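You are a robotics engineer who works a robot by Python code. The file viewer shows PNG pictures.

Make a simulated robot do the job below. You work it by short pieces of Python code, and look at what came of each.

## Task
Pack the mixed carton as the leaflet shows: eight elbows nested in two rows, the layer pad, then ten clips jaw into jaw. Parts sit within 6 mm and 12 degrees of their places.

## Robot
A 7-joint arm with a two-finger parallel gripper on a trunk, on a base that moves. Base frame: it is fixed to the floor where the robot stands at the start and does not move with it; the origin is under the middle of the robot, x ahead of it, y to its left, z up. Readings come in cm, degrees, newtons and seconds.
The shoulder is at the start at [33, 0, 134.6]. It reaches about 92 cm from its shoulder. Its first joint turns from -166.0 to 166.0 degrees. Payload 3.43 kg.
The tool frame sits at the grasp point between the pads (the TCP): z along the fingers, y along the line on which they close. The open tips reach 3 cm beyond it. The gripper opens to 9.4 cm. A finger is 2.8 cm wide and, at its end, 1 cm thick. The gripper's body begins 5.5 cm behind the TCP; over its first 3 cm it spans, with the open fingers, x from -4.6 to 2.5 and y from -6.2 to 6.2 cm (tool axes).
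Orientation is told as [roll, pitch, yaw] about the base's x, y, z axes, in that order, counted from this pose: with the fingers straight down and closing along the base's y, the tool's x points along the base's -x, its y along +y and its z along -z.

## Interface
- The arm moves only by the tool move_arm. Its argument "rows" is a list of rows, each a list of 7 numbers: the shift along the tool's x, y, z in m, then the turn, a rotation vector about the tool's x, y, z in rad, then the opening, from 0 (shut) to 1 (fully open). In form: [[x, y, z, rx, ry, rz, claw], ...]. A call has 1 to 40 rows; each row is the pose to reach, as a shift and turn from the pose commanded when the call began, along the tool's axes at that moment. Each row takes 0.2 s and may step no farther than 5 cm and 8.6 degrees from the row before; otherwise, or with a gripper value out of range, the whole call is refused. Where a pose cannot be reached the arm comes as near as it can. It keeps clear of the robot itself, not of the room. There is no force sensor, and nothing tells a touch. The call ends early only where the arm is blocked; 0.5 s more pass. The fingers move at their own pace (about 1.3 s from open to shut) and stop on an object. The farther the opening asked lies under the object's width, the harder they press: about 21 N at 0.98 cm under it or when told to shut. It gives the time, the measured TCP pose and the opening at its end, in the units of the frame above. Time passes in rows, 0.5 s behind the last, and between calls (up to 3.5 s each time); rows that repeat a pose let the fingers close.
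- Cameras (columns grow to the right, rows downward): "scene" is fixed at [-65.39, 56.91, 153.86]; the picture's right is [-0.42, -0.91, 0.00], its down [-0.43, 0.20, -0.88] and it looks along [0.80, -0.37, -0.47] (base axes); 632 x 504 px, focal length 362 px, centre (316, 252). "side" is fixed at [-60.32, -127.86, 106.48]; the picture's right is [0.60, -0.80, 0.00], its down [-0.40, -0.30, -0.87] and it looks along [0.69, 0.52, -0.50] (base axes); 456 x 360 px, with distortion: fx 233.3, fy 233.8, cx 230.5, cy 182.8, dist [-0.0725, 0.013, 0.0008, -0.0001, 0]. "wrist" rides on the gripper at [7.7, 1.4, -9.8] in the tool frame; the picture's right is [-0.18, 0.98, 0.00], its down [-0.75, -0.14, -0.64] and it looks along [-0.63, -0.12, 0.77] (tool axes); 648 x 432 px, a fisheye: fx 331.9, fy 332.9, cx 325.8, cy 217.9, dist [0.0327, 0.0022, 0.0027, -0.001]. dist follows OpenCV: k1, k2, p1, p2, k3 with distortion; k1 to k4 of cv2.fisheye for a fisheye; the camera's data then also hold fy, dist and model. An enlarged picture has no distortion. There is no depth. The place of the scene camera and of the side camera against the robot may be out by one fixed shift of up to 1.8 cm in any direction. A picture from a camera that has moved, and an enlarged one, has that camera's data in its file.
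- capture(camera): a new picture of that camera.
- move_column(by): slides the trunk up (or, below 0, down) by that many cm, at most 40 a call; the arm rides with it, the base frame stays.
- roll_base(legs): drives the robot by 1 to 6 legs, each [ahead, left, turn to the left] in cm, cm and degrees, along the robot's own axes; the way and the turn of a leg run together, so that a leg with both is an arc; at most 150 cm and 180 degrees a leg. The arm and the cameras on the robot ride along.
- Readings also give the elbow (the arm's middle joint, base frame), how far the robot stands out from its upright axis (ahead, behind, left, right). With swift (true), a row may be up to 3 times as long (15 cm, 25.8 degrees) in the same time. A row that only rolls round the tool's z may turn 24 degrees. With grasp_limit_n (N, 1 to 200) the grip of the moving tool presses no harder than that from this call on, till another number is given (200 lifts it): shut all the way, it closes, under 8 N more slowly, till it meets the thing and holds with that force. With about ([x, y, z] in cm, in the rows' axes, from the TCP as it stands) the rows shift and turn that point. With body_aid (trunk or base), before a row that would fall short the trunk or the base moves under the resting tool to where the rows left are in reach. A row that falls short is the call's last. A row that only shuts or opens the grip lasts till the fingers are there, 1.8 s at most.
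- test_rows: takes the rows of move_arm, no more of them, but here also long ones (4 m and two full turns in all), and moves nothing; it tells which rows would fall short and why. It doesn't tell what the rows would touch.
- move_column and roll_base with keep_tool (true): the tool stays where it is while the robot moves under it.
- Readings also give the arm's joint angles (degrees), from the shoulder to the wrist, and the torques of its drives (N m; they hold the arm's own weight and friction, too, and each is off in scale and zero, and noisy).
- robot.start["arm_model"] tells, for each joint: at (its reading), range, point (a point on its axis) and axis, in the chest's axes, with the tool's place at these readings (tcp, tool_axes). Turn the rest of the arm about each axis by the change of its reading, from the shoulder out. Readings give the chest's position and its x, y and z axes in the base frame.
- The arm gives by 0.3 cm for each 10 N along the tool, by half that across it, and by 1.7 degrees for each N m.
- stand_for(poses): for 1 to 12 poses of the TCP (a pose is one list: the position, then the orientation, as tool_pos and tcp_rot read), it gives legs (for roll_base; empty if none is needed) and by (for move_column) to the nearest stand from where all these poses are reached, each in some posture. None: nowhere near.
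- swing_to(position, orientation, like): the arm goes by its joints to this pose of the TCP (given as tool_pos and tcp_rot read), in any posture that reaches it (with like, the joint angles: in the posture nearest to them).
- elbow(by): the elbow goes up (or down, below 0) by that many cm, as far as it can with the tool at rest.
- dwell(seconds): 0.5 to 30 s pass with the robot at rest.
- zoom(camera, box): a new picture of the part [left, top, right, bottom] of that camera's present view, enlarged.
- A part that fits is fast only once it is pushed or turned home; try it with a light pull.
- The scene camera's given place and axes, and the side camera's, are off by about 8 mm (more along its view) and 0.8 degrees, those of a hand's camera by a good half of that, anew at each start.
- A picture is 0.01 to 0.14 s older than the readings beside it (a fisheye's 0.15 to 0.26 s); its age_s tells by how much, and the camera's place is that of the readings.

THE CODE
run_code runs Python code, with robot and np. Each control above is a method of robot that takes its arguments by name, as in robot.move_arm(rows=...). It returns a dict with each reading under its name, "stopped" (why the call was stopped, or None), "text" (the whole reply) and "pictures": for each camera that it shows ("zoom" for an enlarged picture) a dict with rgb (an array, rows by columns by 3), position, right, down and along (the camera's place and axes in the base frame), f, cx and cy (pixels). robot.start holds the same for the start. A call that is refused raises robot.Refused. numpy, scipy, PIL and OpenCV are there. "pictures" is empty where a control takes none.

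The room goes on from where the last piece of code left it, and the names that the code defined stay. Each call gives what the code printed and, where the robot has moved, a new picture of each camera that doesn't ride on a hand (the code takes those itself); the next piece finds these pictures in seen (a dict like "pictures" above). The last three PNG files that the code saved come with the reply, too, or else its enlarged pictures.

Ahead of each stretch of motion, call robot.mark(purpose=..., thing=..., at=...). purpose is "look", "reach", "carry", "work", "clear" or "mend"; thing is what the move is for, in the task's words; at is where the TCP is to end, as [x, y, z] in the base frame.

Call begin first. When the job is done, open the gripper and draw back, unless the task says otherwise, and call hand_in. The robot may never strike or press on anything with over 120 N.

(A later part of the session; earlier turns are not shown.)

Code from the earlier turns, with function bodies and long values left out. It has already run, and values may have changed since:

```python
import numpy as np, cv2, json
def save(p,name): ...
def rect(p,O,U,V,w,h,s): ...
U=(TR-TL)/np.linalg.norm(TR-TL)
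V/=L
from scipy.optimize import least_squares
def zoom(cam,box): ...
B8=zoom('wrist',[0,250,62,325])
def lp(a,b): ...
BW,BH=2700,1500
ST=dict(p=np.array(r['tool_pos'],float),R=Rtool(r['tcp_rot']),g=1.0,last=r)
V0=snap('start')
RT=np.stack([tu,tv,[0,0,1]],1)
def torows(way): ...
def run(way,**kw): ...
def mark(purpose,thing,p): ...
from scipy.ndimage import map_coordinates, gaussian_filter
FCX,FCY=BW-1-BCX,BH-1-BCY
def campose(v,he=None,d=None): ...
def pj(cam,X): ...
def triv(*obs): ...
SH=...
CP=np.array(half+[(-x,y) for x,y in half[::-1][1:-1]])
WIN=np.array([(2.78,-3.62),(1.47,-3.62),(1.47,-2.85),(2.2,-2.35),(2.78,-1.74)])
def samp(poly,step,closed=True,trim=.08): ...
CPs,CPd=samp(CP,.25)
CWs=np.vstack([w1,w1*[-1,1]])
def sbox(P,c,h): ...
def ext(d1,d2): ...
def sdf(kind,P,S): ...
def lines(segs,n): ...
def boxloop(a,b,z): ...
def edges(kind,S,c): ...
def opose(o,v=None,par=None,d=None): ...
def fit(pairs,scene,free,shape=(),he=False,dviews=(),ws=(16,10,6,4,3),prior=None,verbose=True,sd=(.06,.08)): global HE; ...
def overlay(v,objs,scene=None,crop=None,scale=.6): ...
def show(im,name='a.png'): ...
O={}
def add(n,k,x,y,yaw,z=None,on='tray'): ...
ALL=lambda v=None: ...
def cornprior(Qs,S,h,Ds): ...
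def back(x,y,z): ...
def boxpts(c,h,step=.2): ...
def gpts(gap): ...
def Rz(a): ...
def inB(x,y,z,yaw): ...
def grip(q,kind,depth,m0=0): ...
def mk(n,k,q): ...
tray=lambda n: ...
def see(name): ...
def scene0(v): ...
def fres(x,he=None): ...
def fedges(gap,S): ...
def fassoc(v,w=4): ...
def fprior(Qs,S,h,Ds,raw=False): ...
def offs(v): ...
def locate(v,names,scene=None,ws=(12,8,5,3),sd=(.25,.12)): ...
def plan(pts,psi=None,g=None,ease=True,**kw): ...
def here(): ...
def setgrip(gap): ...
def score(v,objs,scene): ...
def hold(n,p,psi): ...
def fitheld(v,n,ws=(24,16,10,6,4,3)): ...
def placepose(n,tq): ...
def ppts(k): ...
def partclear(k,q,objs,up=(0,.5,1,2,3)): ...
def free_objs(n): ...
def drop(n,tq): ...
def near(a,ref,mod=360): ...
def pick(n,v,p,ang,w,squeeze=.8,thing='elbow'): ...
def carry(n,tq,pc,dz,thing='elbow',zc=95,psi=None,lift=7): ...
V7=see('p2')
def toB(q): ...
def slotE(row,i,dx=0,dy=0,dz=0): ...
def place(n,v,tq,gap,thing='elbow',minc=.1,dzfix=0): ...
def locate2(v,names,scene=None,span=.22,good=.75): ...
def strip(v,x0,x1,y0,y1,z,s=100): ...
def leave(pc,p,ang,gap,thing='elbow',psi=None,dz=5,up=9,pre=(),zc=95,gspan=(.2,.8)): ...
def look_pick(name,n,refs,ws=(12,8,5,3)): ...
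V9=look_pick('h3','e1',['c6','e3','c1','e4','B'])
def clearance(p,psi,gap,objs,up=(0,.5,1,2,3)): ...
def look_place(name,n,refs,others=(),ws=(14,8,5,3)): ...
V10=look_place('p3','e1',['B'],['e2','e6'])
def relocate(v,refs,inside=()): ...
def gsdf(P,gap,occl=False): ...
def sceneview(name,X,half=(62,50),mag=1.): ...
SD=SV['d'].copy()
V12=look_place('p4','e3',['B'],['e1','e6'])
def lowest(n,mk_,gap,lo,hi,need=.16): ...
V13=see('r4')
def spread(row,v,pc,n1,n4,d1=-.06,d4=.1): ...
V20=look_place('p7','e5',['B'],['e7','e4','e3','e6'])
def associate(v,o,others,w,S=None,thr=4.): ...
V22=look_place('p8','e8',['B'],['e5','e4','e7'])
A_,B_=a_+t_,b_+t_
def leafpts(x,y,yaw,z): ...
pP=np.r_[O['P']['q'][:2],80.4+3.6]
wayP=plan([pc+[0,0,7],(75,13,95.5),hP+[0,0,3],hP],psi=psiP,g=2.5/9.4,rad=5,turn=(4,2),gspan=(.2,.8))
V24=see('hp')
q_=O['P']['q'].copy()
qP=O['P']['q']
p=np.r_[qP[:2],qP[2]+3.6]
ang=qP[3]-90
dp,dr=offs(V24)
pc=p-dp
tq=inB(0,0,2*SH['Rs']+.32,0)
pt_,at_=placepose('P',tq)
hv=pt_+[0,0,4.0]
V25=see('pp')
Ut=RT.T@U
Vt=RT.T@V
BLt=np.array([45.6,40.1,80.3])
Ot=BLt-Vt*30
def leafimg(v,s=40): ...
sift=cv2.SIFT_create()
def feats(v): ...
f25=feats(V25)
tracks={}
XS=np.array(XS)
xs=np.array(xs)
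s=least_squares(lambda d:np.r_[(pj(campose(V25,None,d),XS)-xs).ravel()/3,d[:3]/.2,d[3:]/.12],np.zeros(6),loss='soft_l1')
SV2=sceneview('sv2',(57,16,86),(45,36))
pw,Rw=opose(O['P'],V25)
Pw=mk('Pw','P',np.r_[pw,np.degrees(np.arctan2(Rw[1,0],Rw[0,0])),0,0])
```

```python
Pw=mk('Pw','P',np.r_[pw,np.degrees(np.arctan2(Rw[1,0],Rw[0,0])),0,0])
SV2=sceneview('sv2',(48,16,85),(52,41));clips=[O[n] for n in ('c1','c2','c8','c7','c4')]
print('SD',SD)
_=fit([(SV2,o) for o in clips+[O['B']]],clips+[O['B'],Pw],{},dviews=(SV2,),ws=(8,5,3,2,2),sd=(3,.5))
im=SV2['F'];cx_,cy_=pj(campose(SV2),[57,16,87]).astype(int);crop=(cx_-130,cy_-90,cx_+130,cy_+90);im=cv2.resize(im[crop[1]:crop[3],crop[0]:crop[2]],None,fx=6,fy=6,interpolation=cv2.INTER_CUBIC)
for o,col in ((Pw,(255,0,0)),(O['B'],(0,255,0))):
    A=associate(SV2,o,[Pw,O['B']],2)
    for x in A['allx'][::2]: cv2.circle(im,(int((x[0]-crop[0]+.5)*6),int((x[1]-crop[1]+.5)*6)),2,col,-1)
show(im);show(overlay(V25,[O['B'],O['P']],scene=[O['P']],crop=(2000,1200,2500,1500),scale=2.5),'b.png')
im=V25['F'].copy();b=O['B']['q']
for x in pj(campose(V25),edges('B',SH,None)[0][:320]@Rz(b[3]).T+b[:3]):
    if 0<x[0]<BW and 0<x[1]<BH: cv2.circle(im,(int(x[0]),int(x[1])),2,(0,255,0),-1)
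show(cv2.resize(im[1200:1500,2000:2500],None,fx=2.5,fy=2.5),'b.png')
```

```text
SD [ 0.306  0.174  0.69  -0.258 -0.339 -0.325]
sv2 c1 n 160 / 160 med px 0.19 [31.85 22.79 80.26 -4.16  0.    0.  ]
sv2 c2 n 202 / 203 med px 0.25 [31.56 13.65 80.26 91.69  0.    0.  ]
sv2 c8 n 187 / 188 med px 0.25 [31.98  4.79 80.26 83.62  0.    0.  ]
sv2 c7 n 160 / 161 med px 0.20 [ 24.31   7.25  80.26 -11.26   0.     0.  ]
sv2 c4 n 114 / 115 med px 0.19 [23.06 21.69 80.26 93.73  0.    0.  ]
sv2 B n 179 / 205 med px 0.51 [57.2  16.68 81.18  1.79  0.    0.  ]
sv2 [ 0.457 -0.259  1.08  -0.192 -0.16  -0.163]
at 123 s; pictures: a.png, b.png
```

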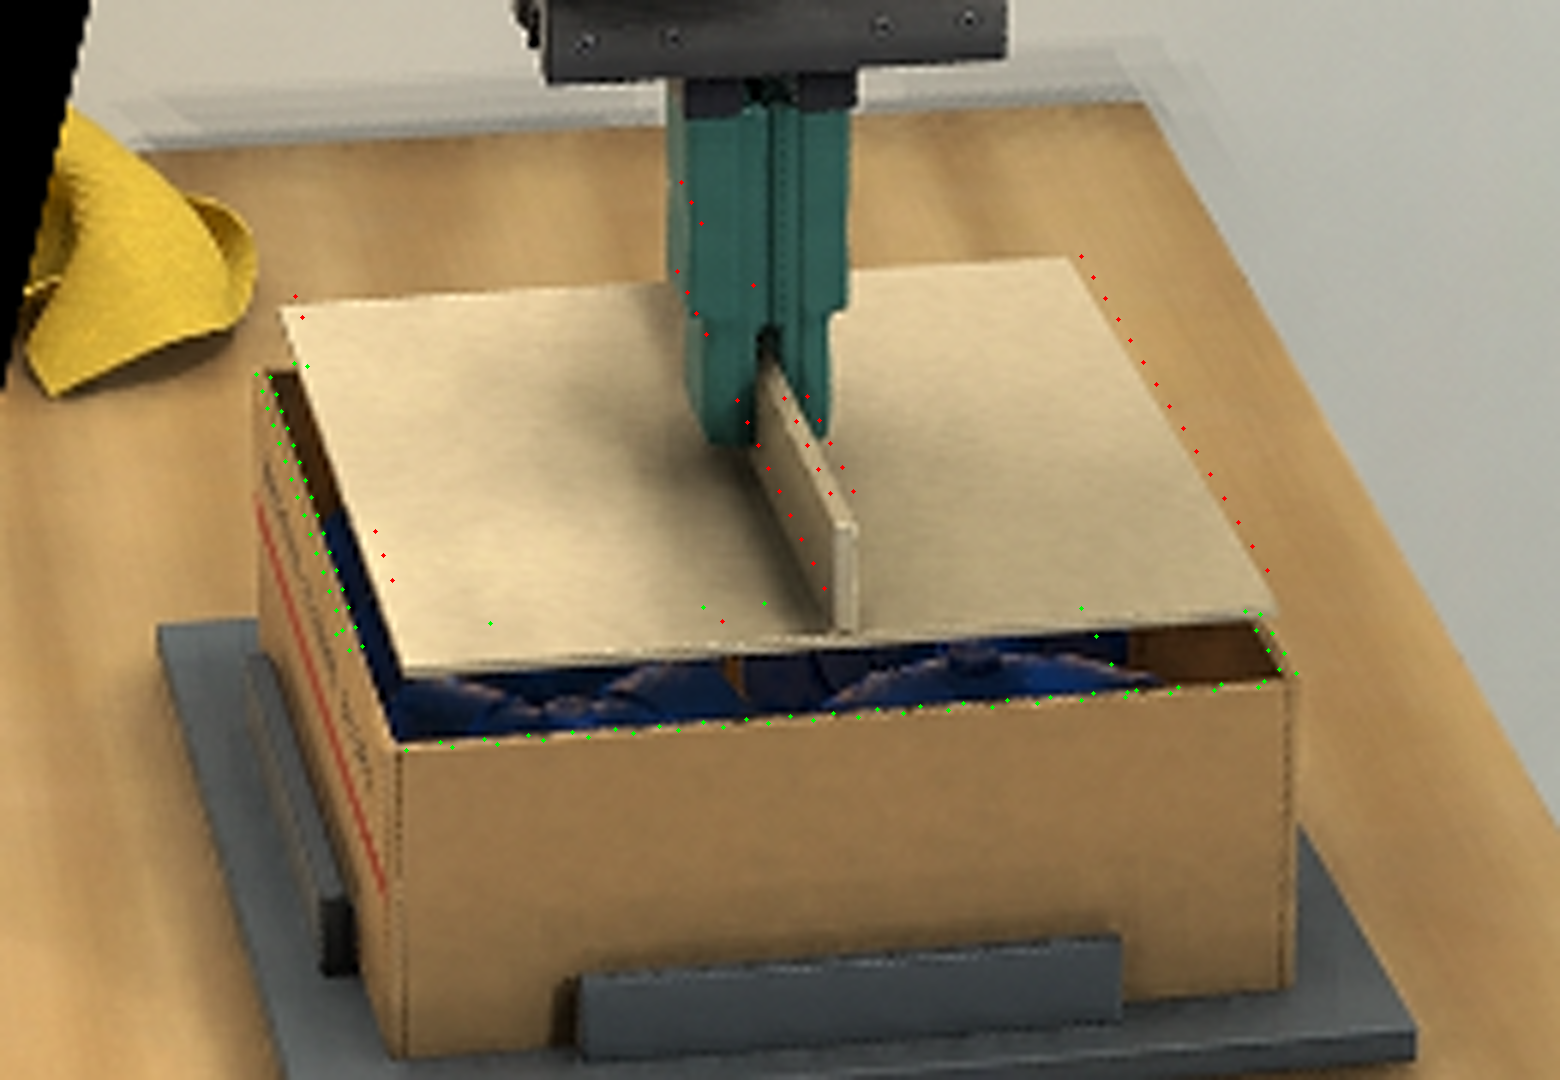

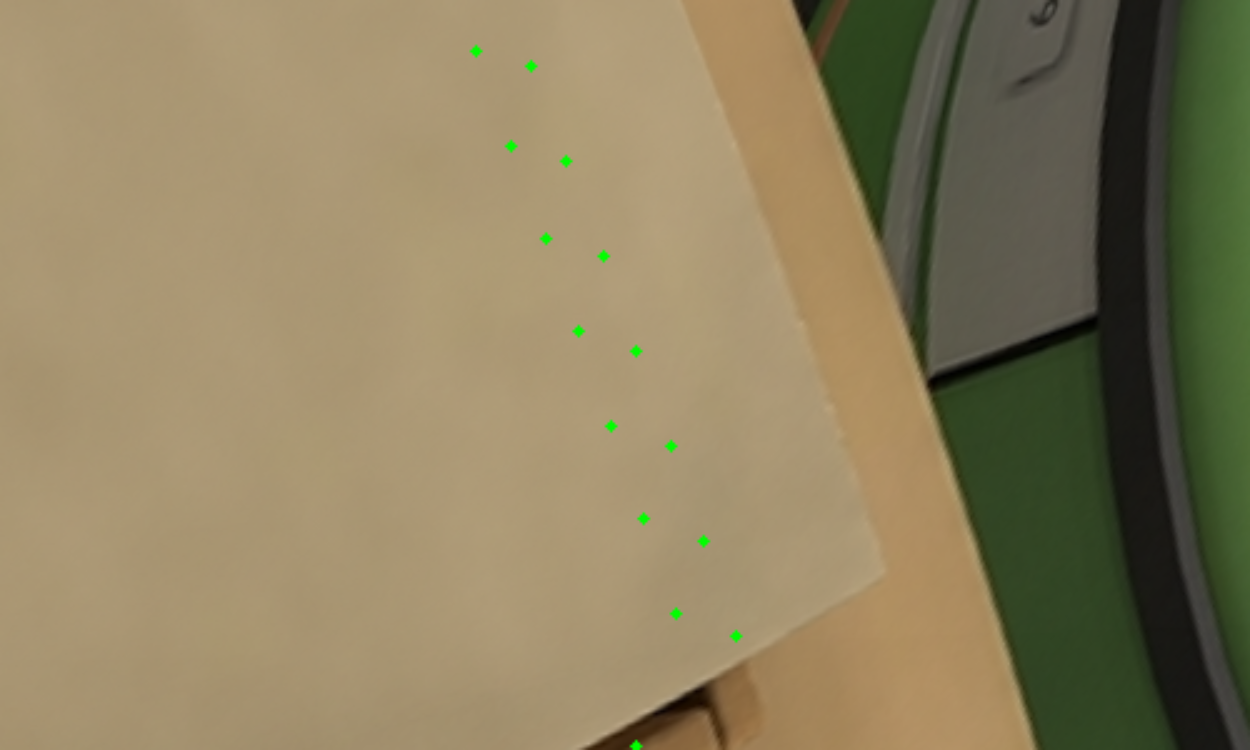

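```python
SH.update(pa=10.25,pb=8.85);fitheld(V25,'P',(8,5,3))
_=fit([(V25,O['P'])],[O['P']],{'P':[0,1,2,3,4,5]},shape=('rt','rH'),ws=(4,3),prior=lambda Q,S,h,D:np.r_[Q['P'][4:]/.15,(S['rH']-2.3)/.15])
pw,Rw=opose(O['P'],V25);Pw=mk('Pw','P',np.r_[pw,np.degrees(np.arctan2(Rw[1,0],Rw[0,0])),0,0]);print('pad in carton frame',toB(Pw['q']))
def stripB(v,x0,x1,y0,y1,z,s=150):
    jj,ii=np.meshgrid(np.arange(int((x1-x0)*s)),np.arange(int((y1-y0)*s)));b=O['B']['q']
    X=np.stack([x0+jj/s,y1-ii/s,np.full(jj.shape,z,float)],-1)@Rz(b[3]).T+b[:3];uv=pj(campose(v),X).astype(np.float32)
    im=cv2.remap(v['F'],uv[...,0],uv[...,1],cv2.INTER_CUBIC)
    for x in (-SH['ca'],-SH['ca']-SH['ct']): im[::6,int(round((x-x0)*s))]=(0,255,0)
    for y in (-SH['cb'],-SH['cb']-SH['ct']): im[int(round((y1-y)*s)),::6]=(0,255,0)
    return im
show(np.hstack([stripB(V25,-12,-8.5,-10.5,-7,SH['cH']),stripB(V25,-12,-8.5,-10.5,-7,toB(Pw['q'])[2])]))
Ps=dict(Pw,q=Pw['q'].copy());_=fit([(SV2,Ps)],[Ps],{'Pw':[1,2,3]},ws=(4,3,2,2));print('scene',toB(Ps['q']))
```

```text
pp P n 76 / 77 med px 0.13 [ 0.    0.16 -3.66 89.96  0.    0.09]
score 0.83
pp P n 76 / 77 med px 0.11 [ 0.    0.16 -3.66 89.96  0.01  0.05]
{'rt': 0.244, 'rH': 2.282}
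pad in carton frame [ 0.27 -0.24  8.23 -0.31]
sv2 Pw n 165 / 187 med px 0.38 [57.48 16.55 89.04  1.89  0.    0.  ]
scene [ 0.28 -0.14  7.86  0.1 ]
at 123 s; pictures: a.png
```

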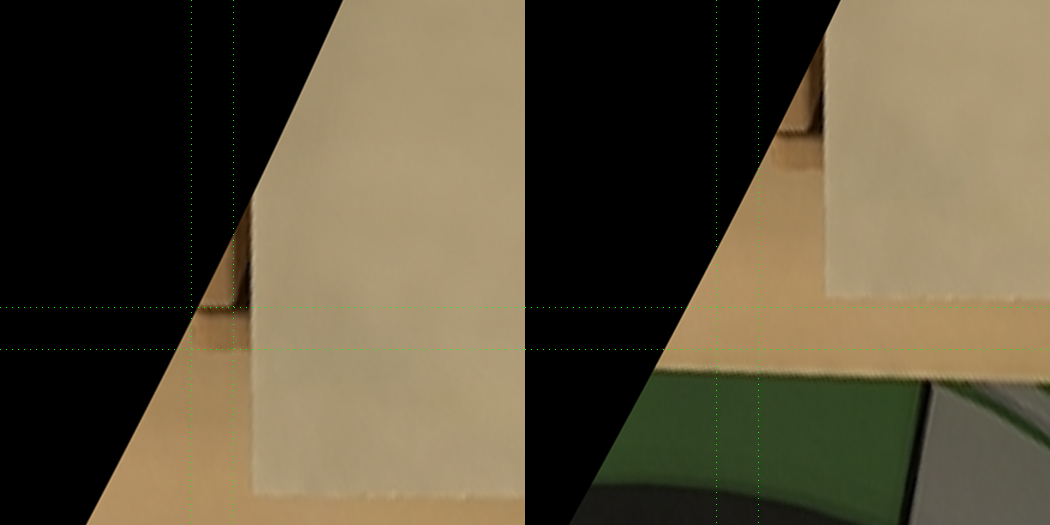

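```python
tq=inB(0,-.025,2*SH['Rs']+.3+.2,0);pt_,at_=placepose('P',tq);dp,dr=offs(V25);pc=pt_-dp;dz=here()[2]-pc[2];psi=at_-dr[2]-.06
mark('carry','layer pad',pt_)
run(plan([pc+[0,0,dz-.4],pc],psi=psi,rad=.3,turn=(0,dz-.5),v0=.3,vmax=.9))
V26=see('pp2');fitheld(V26,'P',(8,5,3));locate2(V26,['B'],scene=lambda v:[O['B'],O['P']])
pw,Rw=opose(O['P'],V26);print(toB(np.r_[pw,np.degrees(np.arctan2(Rw[1,0],Rw[0,0])),0,0]))
show(overlay(V26,[O['B'],O['P']]));save(zoom('scene',[105,205,180,265]),'b.png')
```

```text
t 124.6 at [56.94 16.89 88.99] -88.0 err [0.04 0.04 0.11] [ 0.1 -0.1  0.1] gap 0.4 q [-23.3, 67.1, 112.6, 106.8, -60.8, -76.8, -3.7] trunk 134.55 
["joints allow a turn about the tool's z of: [190.0, -210.0]"]
pp2 cam-cmd [ 0.004 -0.079  0.092] [ 0.205 -0.049 -0.231] read-cmd [0.042 0.036 0.109] [ 0.104 -0.096  0.061]
pp2 P n 75 / 75 med px 0.07 [ 0.01  0.16 -3.63 89.94 -0.15 -0.01]
score 0.94
located pp2 score 0.56 [-0.19 -0.1  -0.03 -0.01  0.01  0.07] offs [-0.17 -0.13  0.07] [ 0.15 -0.06 -0.02]
[-0.26  0.1   4.26  0.17]
at 125 s; pictures: scene, side, a.png, b.png
```

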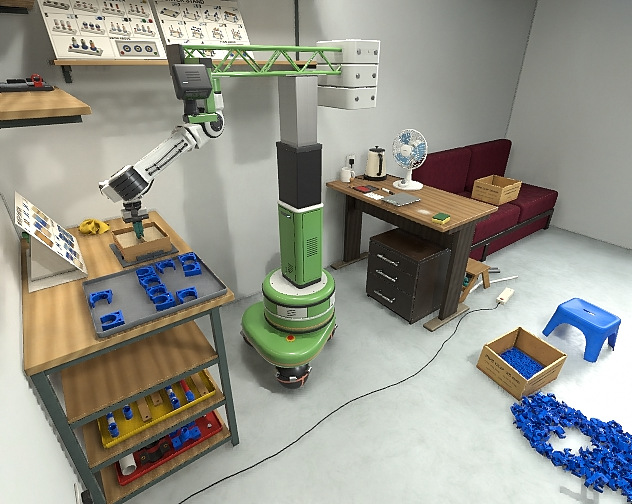

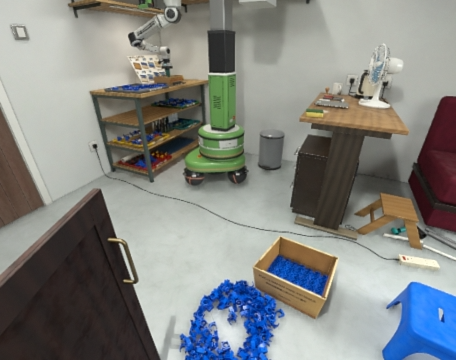

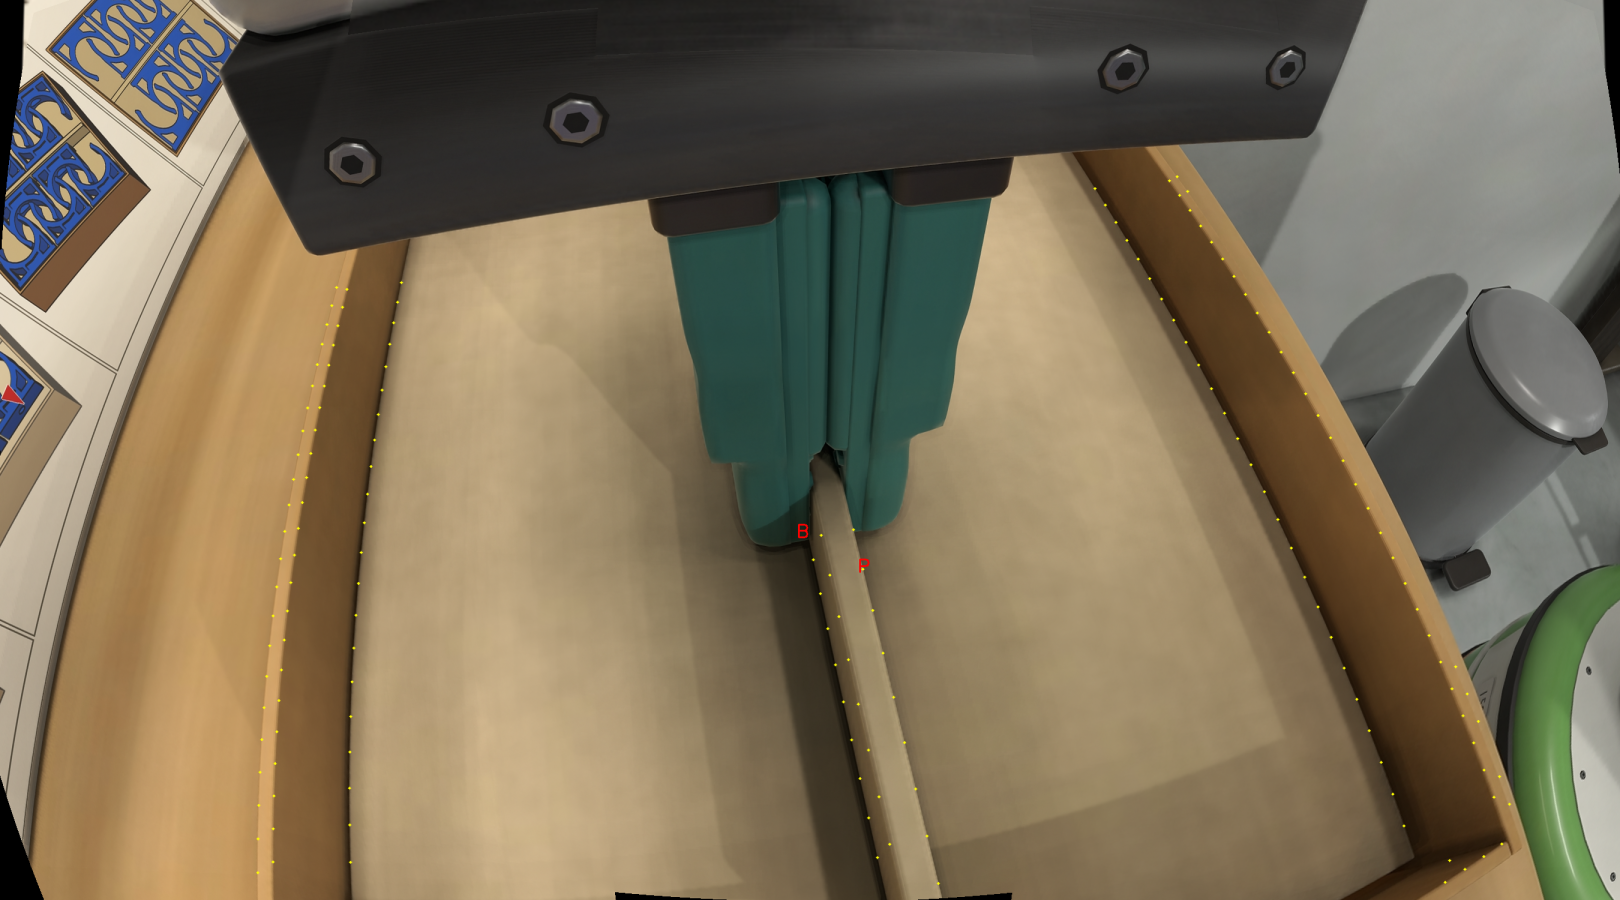

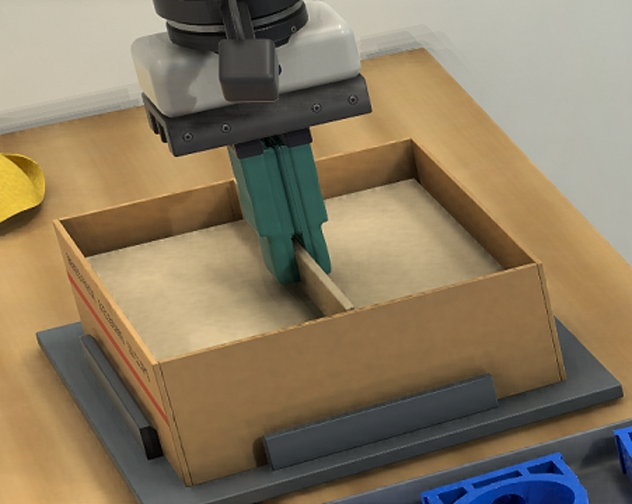

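```python
V26['d'][0]=.09;_=fit([(V26,O['B'])],[O['B'],O['P']],{},dviews=(V26,),ws=(4,3,3),sd=(.25,.15));print(score(V26,[O['B']],[O['B'],O['P']]))
pw,Rw=opose(O['P'],V26);qPw=np.r_[pw,np.degrees(np.arctan2(Rw[1,0],Rw[0,0])),0,0];print('pad',toB(qPw),offs(V26))
# clip places from the leaflet's top view
LT=rect(B8,lp(34.5,18),U,V,11.5,10.5,120)
src=np.array([(107,120),(1269,113),(1270,1122),(108,1127)],np.float32);dst=np.array([(-A_,B_),(A_,B_),(A_,-B_),(-A_,-B_)],np.float32)
Hm=cv2.getPerspectiveTransform(dst,src)
gray=cv2.GaussianBlur(LT.astype(np.float32).mean(-1),(0,0),1.5);val=cv2.GaussianBlur(gray,(0,0),6)-gray
im=LT.copy();SL={}
for nm,x,y,yaw in [('A1',-6.88,4.65,180),('A2',0,4.65,180),('A3',6.88,4.65,180),('B1',-3.44,4.65,0),('B2',3.44,4.65,0),('D1',-6.88,-4.65,0),('D2',0,-4.65,0),('D3',6.88,-4.65,0),('E1',-3.44,-4.65,180),('E2',3.44,-4.65,180)]:
    Q=np.vstack([CPs,CWs])*SH['cs']@Rz(yaw)[:2,:2].T;best=None
    for dx in np.arange(-.3,.31,.02):
        for dy in np.arange(-.3,.31,.02):
            uv=cv2.perspectiveTransform((Q+[x+dx,y+dy])[None],Hm)[0];sc_=map_coordinates(val,[uv[:,1],uv[:,0]],order=1).mean()
            if best is None or sc_>best[0]: best=(sc_,x+dx,y+dy,uv)
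    print(nm,round(best[1],2),round(best[2],2));SL[nm]=(best[1],best[2],yaw)
    for q in best[3]: cv2.circle(im,(int(q[0]),int(q[1])),2,(255,255,0),-1)
show(im)
cl=[mk(n,'C',inB(x,y,4.2,yaw)) for n,(x,y,yaw) in SL.items()];Pc=mk('P','P',inB(0,0,4.2,0))
for o in cl: print(o['n'],partclear('C',o['q'],[x for x in cl if x is not o]+[O['B'],Pc],up=(0,)))
m=np.zeros((1000,1000),np.uint8);cv2.fillPoly(m,[np.round((CP+5)*100).astype(np.int32)],1)
for sx in (1,-1): cv2.fillPoly(m,[np.round((WIN*[sx,1]+5)*100).astype(np.int32)],0)
print('clip centroid y',np.nonzero(m)[0].mean()/100-5)
```

```text
pp2 B n 92 / 118 med px 0.27 [57.2  16.68 81.18  1.79  0.    0.  ]
pp2 [ 0.094 -0.096 -0.025 -0.003  0.004  0.072]
0.5482014651746147
pad [0.02 0.1  4.26 0.18] (array([ 0.117, -0.118,  0.075]), array([ 0.151, -0.069, -0.013]))
A1 -6.9 4.65
A2 -0.02 4.63
A3 6.86 4.63
B1 -3.44 4.65
B2 3.44 4.65
D1 -6.88 -4.63
D2 0.0 -4.63
D3 6.86 -4.63
E1 -3.44 -4.65
E2 3.42 -4.65
A1 {'A2': 0.31, 'B1': 0.17, 'B': 0.18}
A2 {'A1': 0.29, 'A3': 0.31, 'B1': 0.19, 'B2': 0.16, 'B': 0.2}
A3 {'A2': 0.29, 'B2': 0.19, 'B': 0.2}
B1 {'A1': 0.17, 'A2': 0.19, 'B2': 0.29, 'E1': 0.87, 'E2': 0.92, 'P': 0.19}
B2 {'A2': 0.16, 'A3': 0.19, 'B1': 0.31, 'E1': 0.93, 'E2': 0.87, 'P': 0.19}
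D1 {'D2': 0.29, 'E1': 0.18, 'B': 0.2}
D2 {'D1': 0.31, 'D3': 0.27, 'E1': 0.17, 'E2': 0.19, 'B': 0.2}
D3 {'D2': 0.29, 'E2': 0.17, 'B': 0.2}
E1 {'B1': 0.87, 'B2': 0.93, 'D1': 0.18, 'D2': 0.17, 'E2': 0.29, 'P': 0.19}
E2 {'B1': 0.92, 'B2': 0.87, 'D2': 0.19, 'D3': 0.17, 'E1': 0.27, 'P': 0.19}
clip centroid y -2.184667111944025
at 125 s; pictures: a.png
```

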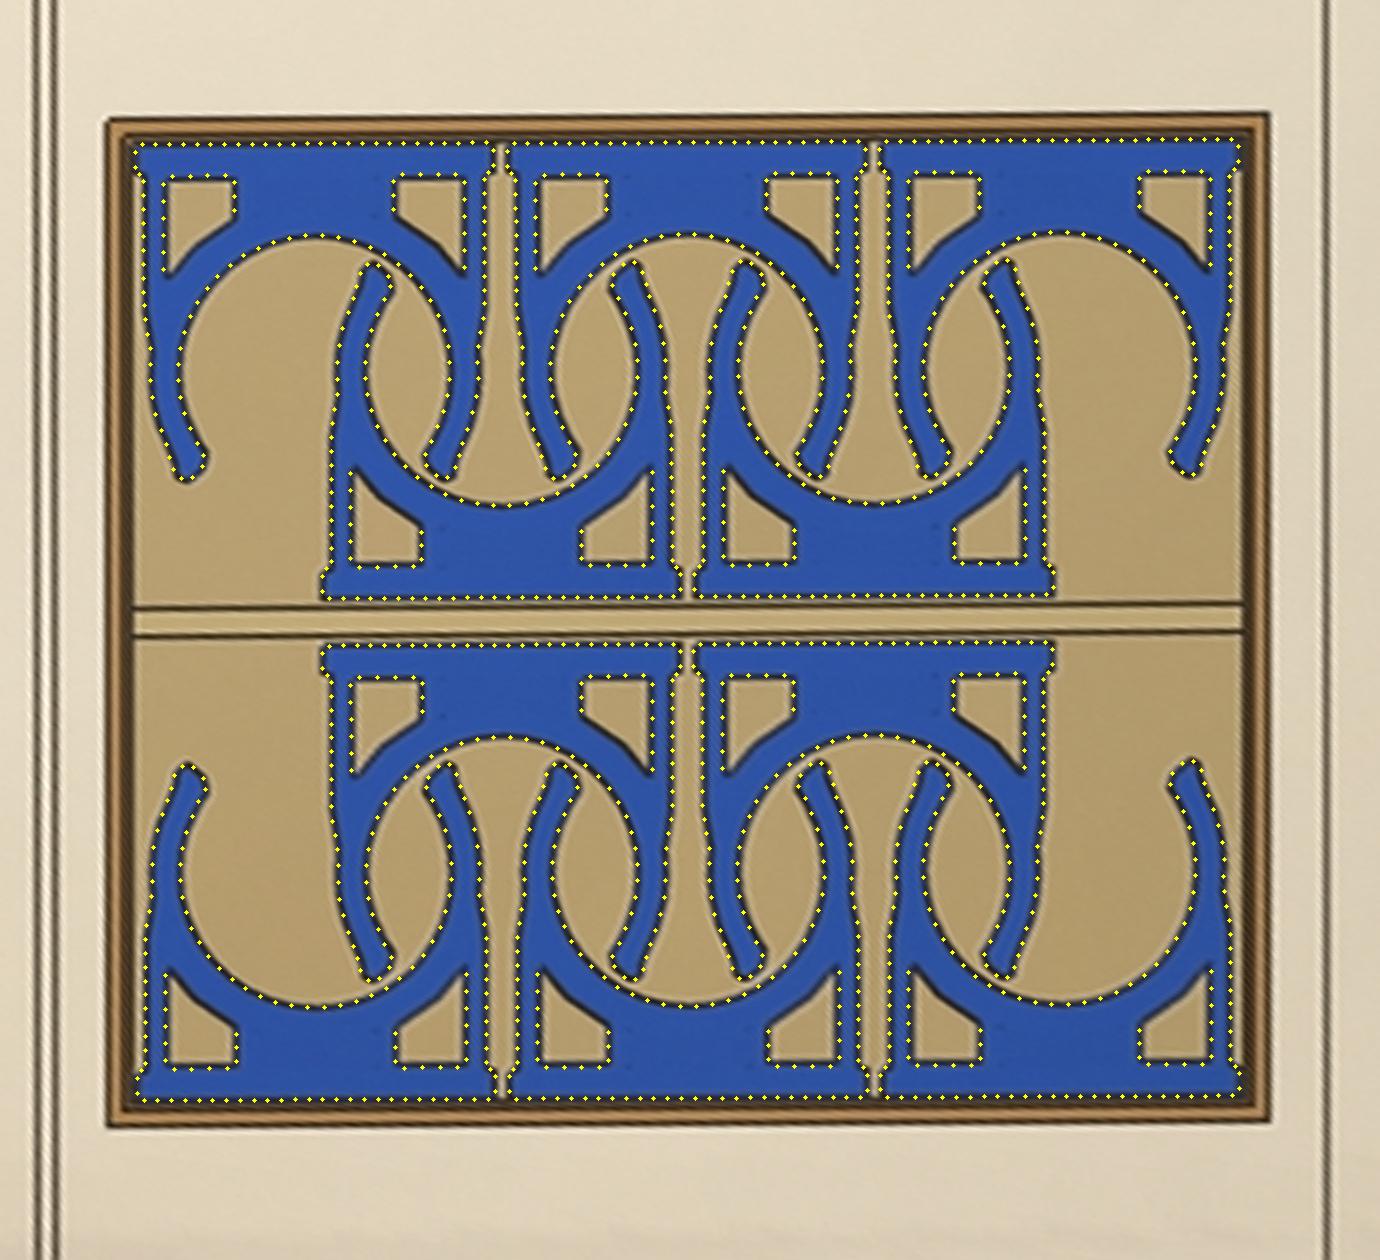

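```python
SLOT=dict(A1=(-6.88,4.64,180),A2=(0,4.64,180),A3=(6.88,4.64,180),B1=(-3.44,4.64,0),B2=(3.44,4.64,0),D1=(-6.88,-4.64,0),D2=(0,-4.64,0),D3=(6.88,-4.64,0),E1=(-3.44,-4.64,180),E2=(3.44,-4.64,180))
def gripC(q,kind,depth):
    s=SH['cs']
    if kind=='W': c=[0,-2.05];ang=0;w=6.28*s
    elif kind=='R': c=[2.62,0];ang=0;w=1.05
    elif kind=='L': c=[-2.62,0];ang=0;w=1.05
    elif kind=='Y': c=[0,-3.16];ang=90;w=2.11
    return q[:3]+Rz(q[3])@[c[0],c[1],SH['ch']+3-depth],q[3]+ang,w
left=['c%d'%i for i in range(1,11)]
for n,kd in [('c6','L'),('c8','R'),('c2','W'),('c7','W'),('c3','W'),('c4','W'),('c1','W'),('c5','W'),('c9','W'),('c10','W')]:
    left.remove(n);p,ang,w=gripC(O[n]['q'],kd,.55 if kd=='W' else 1.4);print(n,kd,p.round(1),round(ang),clearance(p,ang,w+.85,[O[m] for m in left+[n]]))
pc=here()+Rz(O['B']['q'][3])@[0,-.09,0];mark('carry','layer pad',pc)
run([(pc,ST['psi']-.1,0.),(pc,ST['psi']-.1,1.5/9.4)]);drop('P',inB(0,0,4.2,0))
```

```text
c6 L [21.7 36.3 84.1] 79 {'c6': 0.33}
c8 R [32.3  7.4 84.1] 84 {'c2': 1.16, 'c8': 0.32}
c2 W [33.6 13.7 85. ] 92 {'c1': 0.04, 'c2': 0.33}
c7 W [23.9  5.2 85. ] -11 {'c7': 0.33}
c3 W [ 7.1 37.  85. ] -3 {'c3': 0.33, 'tray': 0.14}
c4 W [25.1 21.8 85. ] 94 {'c4': 0.33}
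c1 W [31.7 20.7 85. ] -4 {'c1': 0.33, 'tray': 1.23}
c5 W [16.6 21.8 85. ] 88 {'c5': 0.33}
c9 W [ 8.3 20.6 85. ] -3 {'c9': 0.33, 'tray': 1.4}
c10 W [ 8.  13.7 85. ] 84 {'c10': 0.33}
t 125.6 at [56.94 16.8  88.99] -88.1 err [-0.01 -0.01 -0.17] [ 0.1 -0.1  0.2] gap 1.5 q [-23.3, 66.9, 112.7, 106.7, -60.6, -76.8, -3.7] trunk 134.53 
["joints allow a turn about the tool's z of: [190.0, -210.0]"]
at 126 s; pictures: scene, side
```

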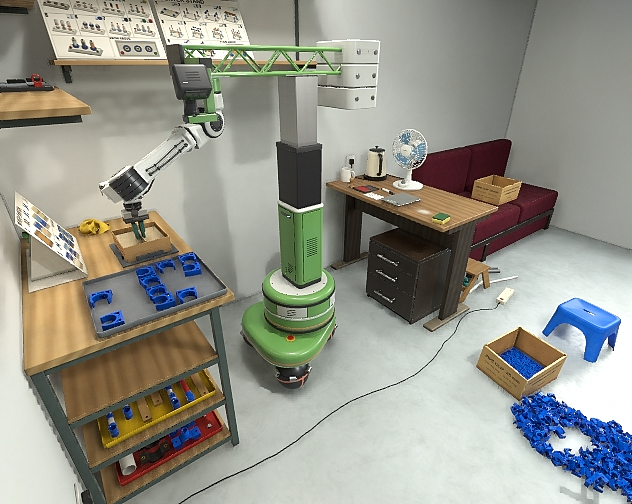

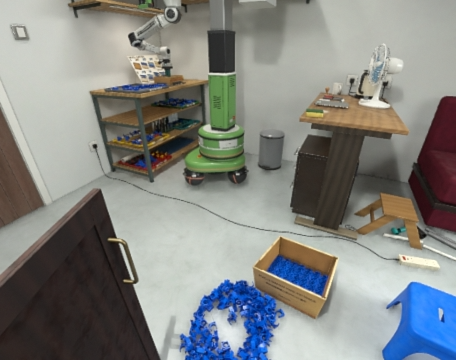

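```python
ELB={n:O.pop(n) for n in list(O) if n[0]=='e'}
V27=see('pp3');V27['d']=V26['d'].copy();_=fit([(V27,O['B'])],ALL,{},dviews=(V27,),ws=(6,4,3),sd=(.25,.15))
_=fit([(V27,O['P'])],ALL,{'P':[0,1,2,3,4,5]},ws=(14,8,4,3));print('pad',toB(O['P']['q']),O['P']['q'][4:])
im=overlay(V27,[O['B'],O['P']]);show(im,'b.png')
p,ang,w=gripC(O['c6']['q'],'L',1.4);ang=near(ang,-90,180)
leave(pc,p,ang,2.0,thing='clip',dz=4,up=6,zc=94)
V28=look_pick('hc6','c6',['c3','c9','c5','c4','c1','B'])
```

```text
pp3 cam-cmd [-0.057 -0.038 -0.327] [ 0.081 -0.04  -0.12 ] read-cmd [-0.008 -0.007 -0.171] [ 0.103 -0.096  0.161]
pp3 B n 57 / 114 med px 0.24 [57.2  16.68 81.18  1.79  0.    0.  ]
pp3 [ 0.148 -0.062  0.02   0.001 -0.002  0.025]
pp3 P n 83 / 84 med px 0.06 [57.2  16.82 85.3   1.94  0.07 -0.02]
pad [0.   0.15 4.13 0.16] [ 0.066 -0.019]
t 129.1 at [21.69 36.29 88.11] -100.8 err [-0.08 -0.14 -0.06] [0.2 0.1 0.3] gap 2.04 q [-57.1, 76.6, 115.9, 76.0, -82.1, -61.8, 76.4] trunk 134.55 
["joints allow a turn about the tool's z of: [90.0, -280.0]"]
hc6 cam-cmd [-0.064 -0.061 -0.185] [ 0.36  -0.14   0.146] read-cmd [-0.084 -0.137 -0.055] [0.215 0.061 0.252]
located hc6 score 0.71 [ 0.19  0.09  0.09 -0.06 -0.05  0.02] offs [ 0.11 -0.01 -0.03] [ 0.22 -0.09  0.22]
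hc6 c6 n 144 / 149 med px 0.45 [22.17 38.87 80.26 79.45  0.    0.  ]
score 0.58 moved [-0.01  0.01  0.    0.2   0.    0.  ]
at 129 s; pictures: scene, side, b.png, a.png
```

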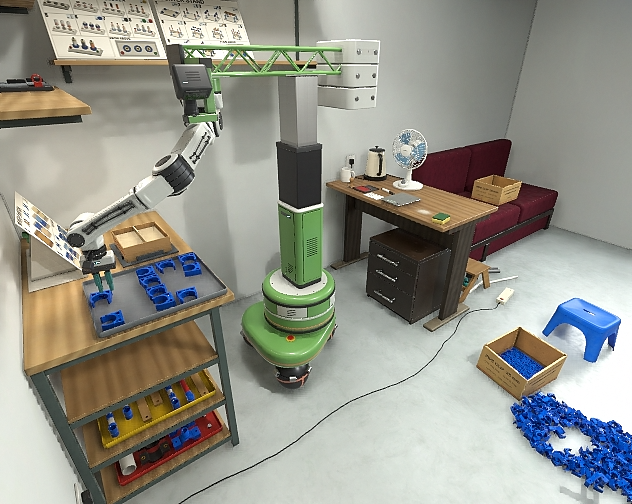

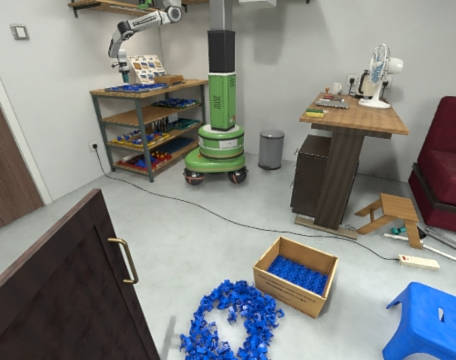

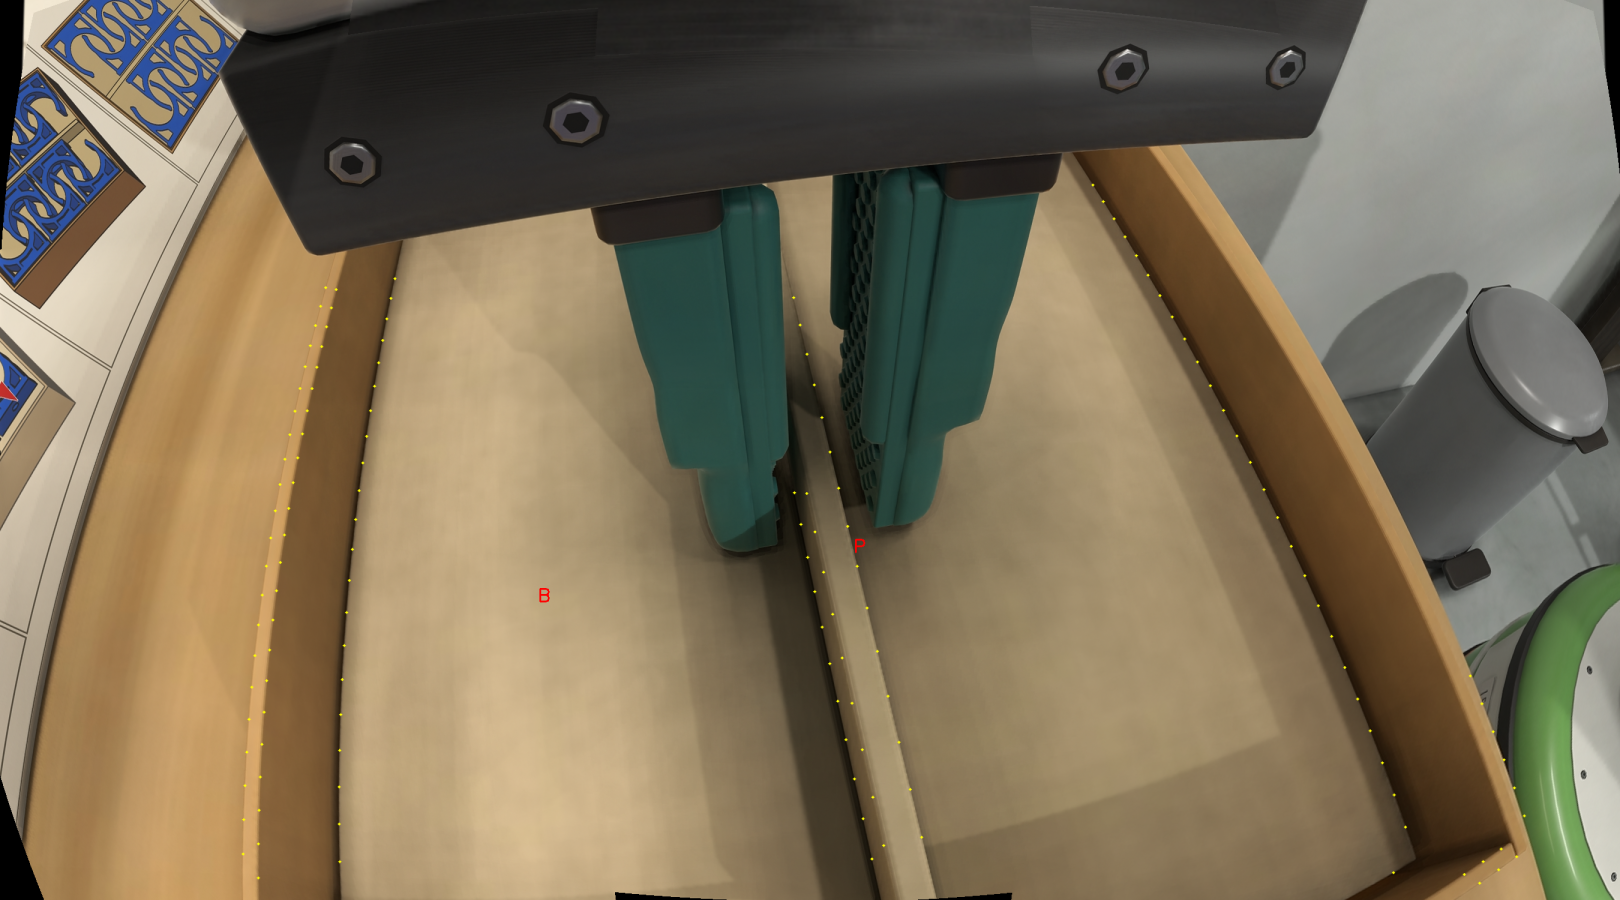

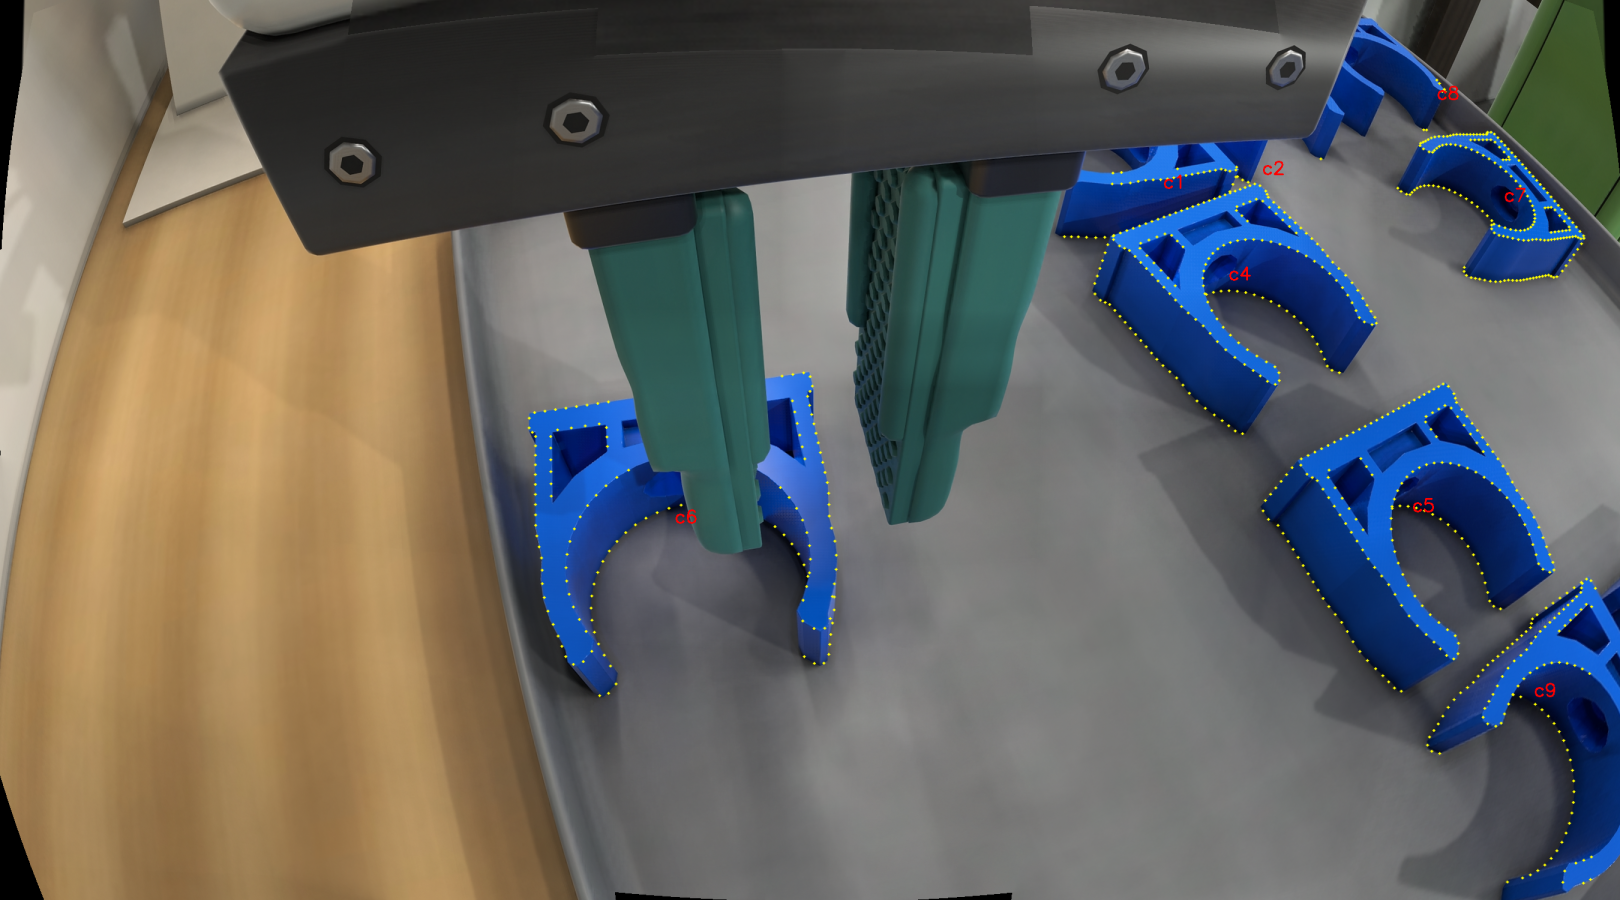

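```python
ZP=4.13
def slotC(nm,dx=0,dy=0,dz=0,dyaw=0):
    x,y,yaw=SLOT[nm];return inB(x+dx,y+dy,ZP+dz,yaw+dyaw)
def carryC(n,tq,pc,dz=3.1):
    pt_,at_=placepose(n,tq);hv=pt_+[0,0,dz];f=max(.35,(41-pc[0])/(hv[0]-pc[0]))
    mid=np.r_[pc[:2]+(hv[:2]-pc[:2])*f,hv[2]+2.8]
    mark('carry','clip',pt_)
    way=plan([pc+[0,0,7],mid,hv+[0,0,2.4],hv+[0,0,.6],hv],psi=at_,rad=4,turn=(3,2.5))
    t=robot.test_rows(rows=torows(way[:40]))['text'];assert t.startswith('every row'),t
    run(way)
def look_placeC(name,n,others=(),refs=()):
    v=see(name);fitheld(v,n,(14,8,5,3));locate2(v,['B']+list(refs),good=.66)
    for m in others:
        q=O[m]['q'].copy();As=fit([(v,O[m])],ALL,{m:[0,1,3]},ws=(12,7,4,3),verbose=False);s_=score(v,[O[m]],ALL());nn=sum(len(A['idx']) for A in As)
        print(m,toB(O[m]['q']),'n',nn,'score %.2f'%s_,'' if nn>30 and s_>.4 else 'KEPT OLD')
        if not(nn>30 and s_>.4): O[m]['q']=q
    show(overlay(v,ALL()));return v
p,ang,w=gripC(O['c6']['q'],'L',1.4);pc=pick('c6',V28,p,ang,w,squeeze=.6,thing='clip')
carryC('c6',slotC('A1',.3,-.25),pc)
V29=look_placeC('pA1','c6',['P'])
```

```text
pick clear {'c6': 0.38}
t 131.2 at [21.58 36.31 84.13] -100.8 err [ 0.04 -0.01 -0.04] [ 0.1 -0.   0.1] gap 1.23 q [-55.7, 72.2, 116.5, 70.4, -80.4, -59.7, 79.2] trunk 134.55 
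["joints allow a turn about the tool's z of: [90.0, -280.0]"]
t 135.2 at [53.11 20.94 92.25] 1.8 err [-0.07  0.   -0.06] [0. 0. 0.] gap 1.2 q [-33.1, 65.1, 105.8, 108.1, -61.3, -84.0, -81.9] trunk 134.49 
["joints allow a turn about the tool's z of: [270.0, -120.0]"]
pA1 cam-cmd [ 0.004 -0.104 -0.153] [-0.078  0.074 -0.276] read-cmd [-0.073  0.002 -0.061] [0.    0.    0.013]
pA1 c6 n 113 / 118 med px 0.38 [ -2.63   0.06  -3.71 179.68   0.2    0.15]
score 0.63
located pA1 score 0.64 [-0.03  0.01  0.04 -0.05 -0.02  0.06] offs [-0.06 -0.04 -0.07] [-0.09  0.02 -0.07]
P [0.12 0.12 4.13 0.21] n 114 score 0.65
at 135 s; pictures: scene, side, a.png
```

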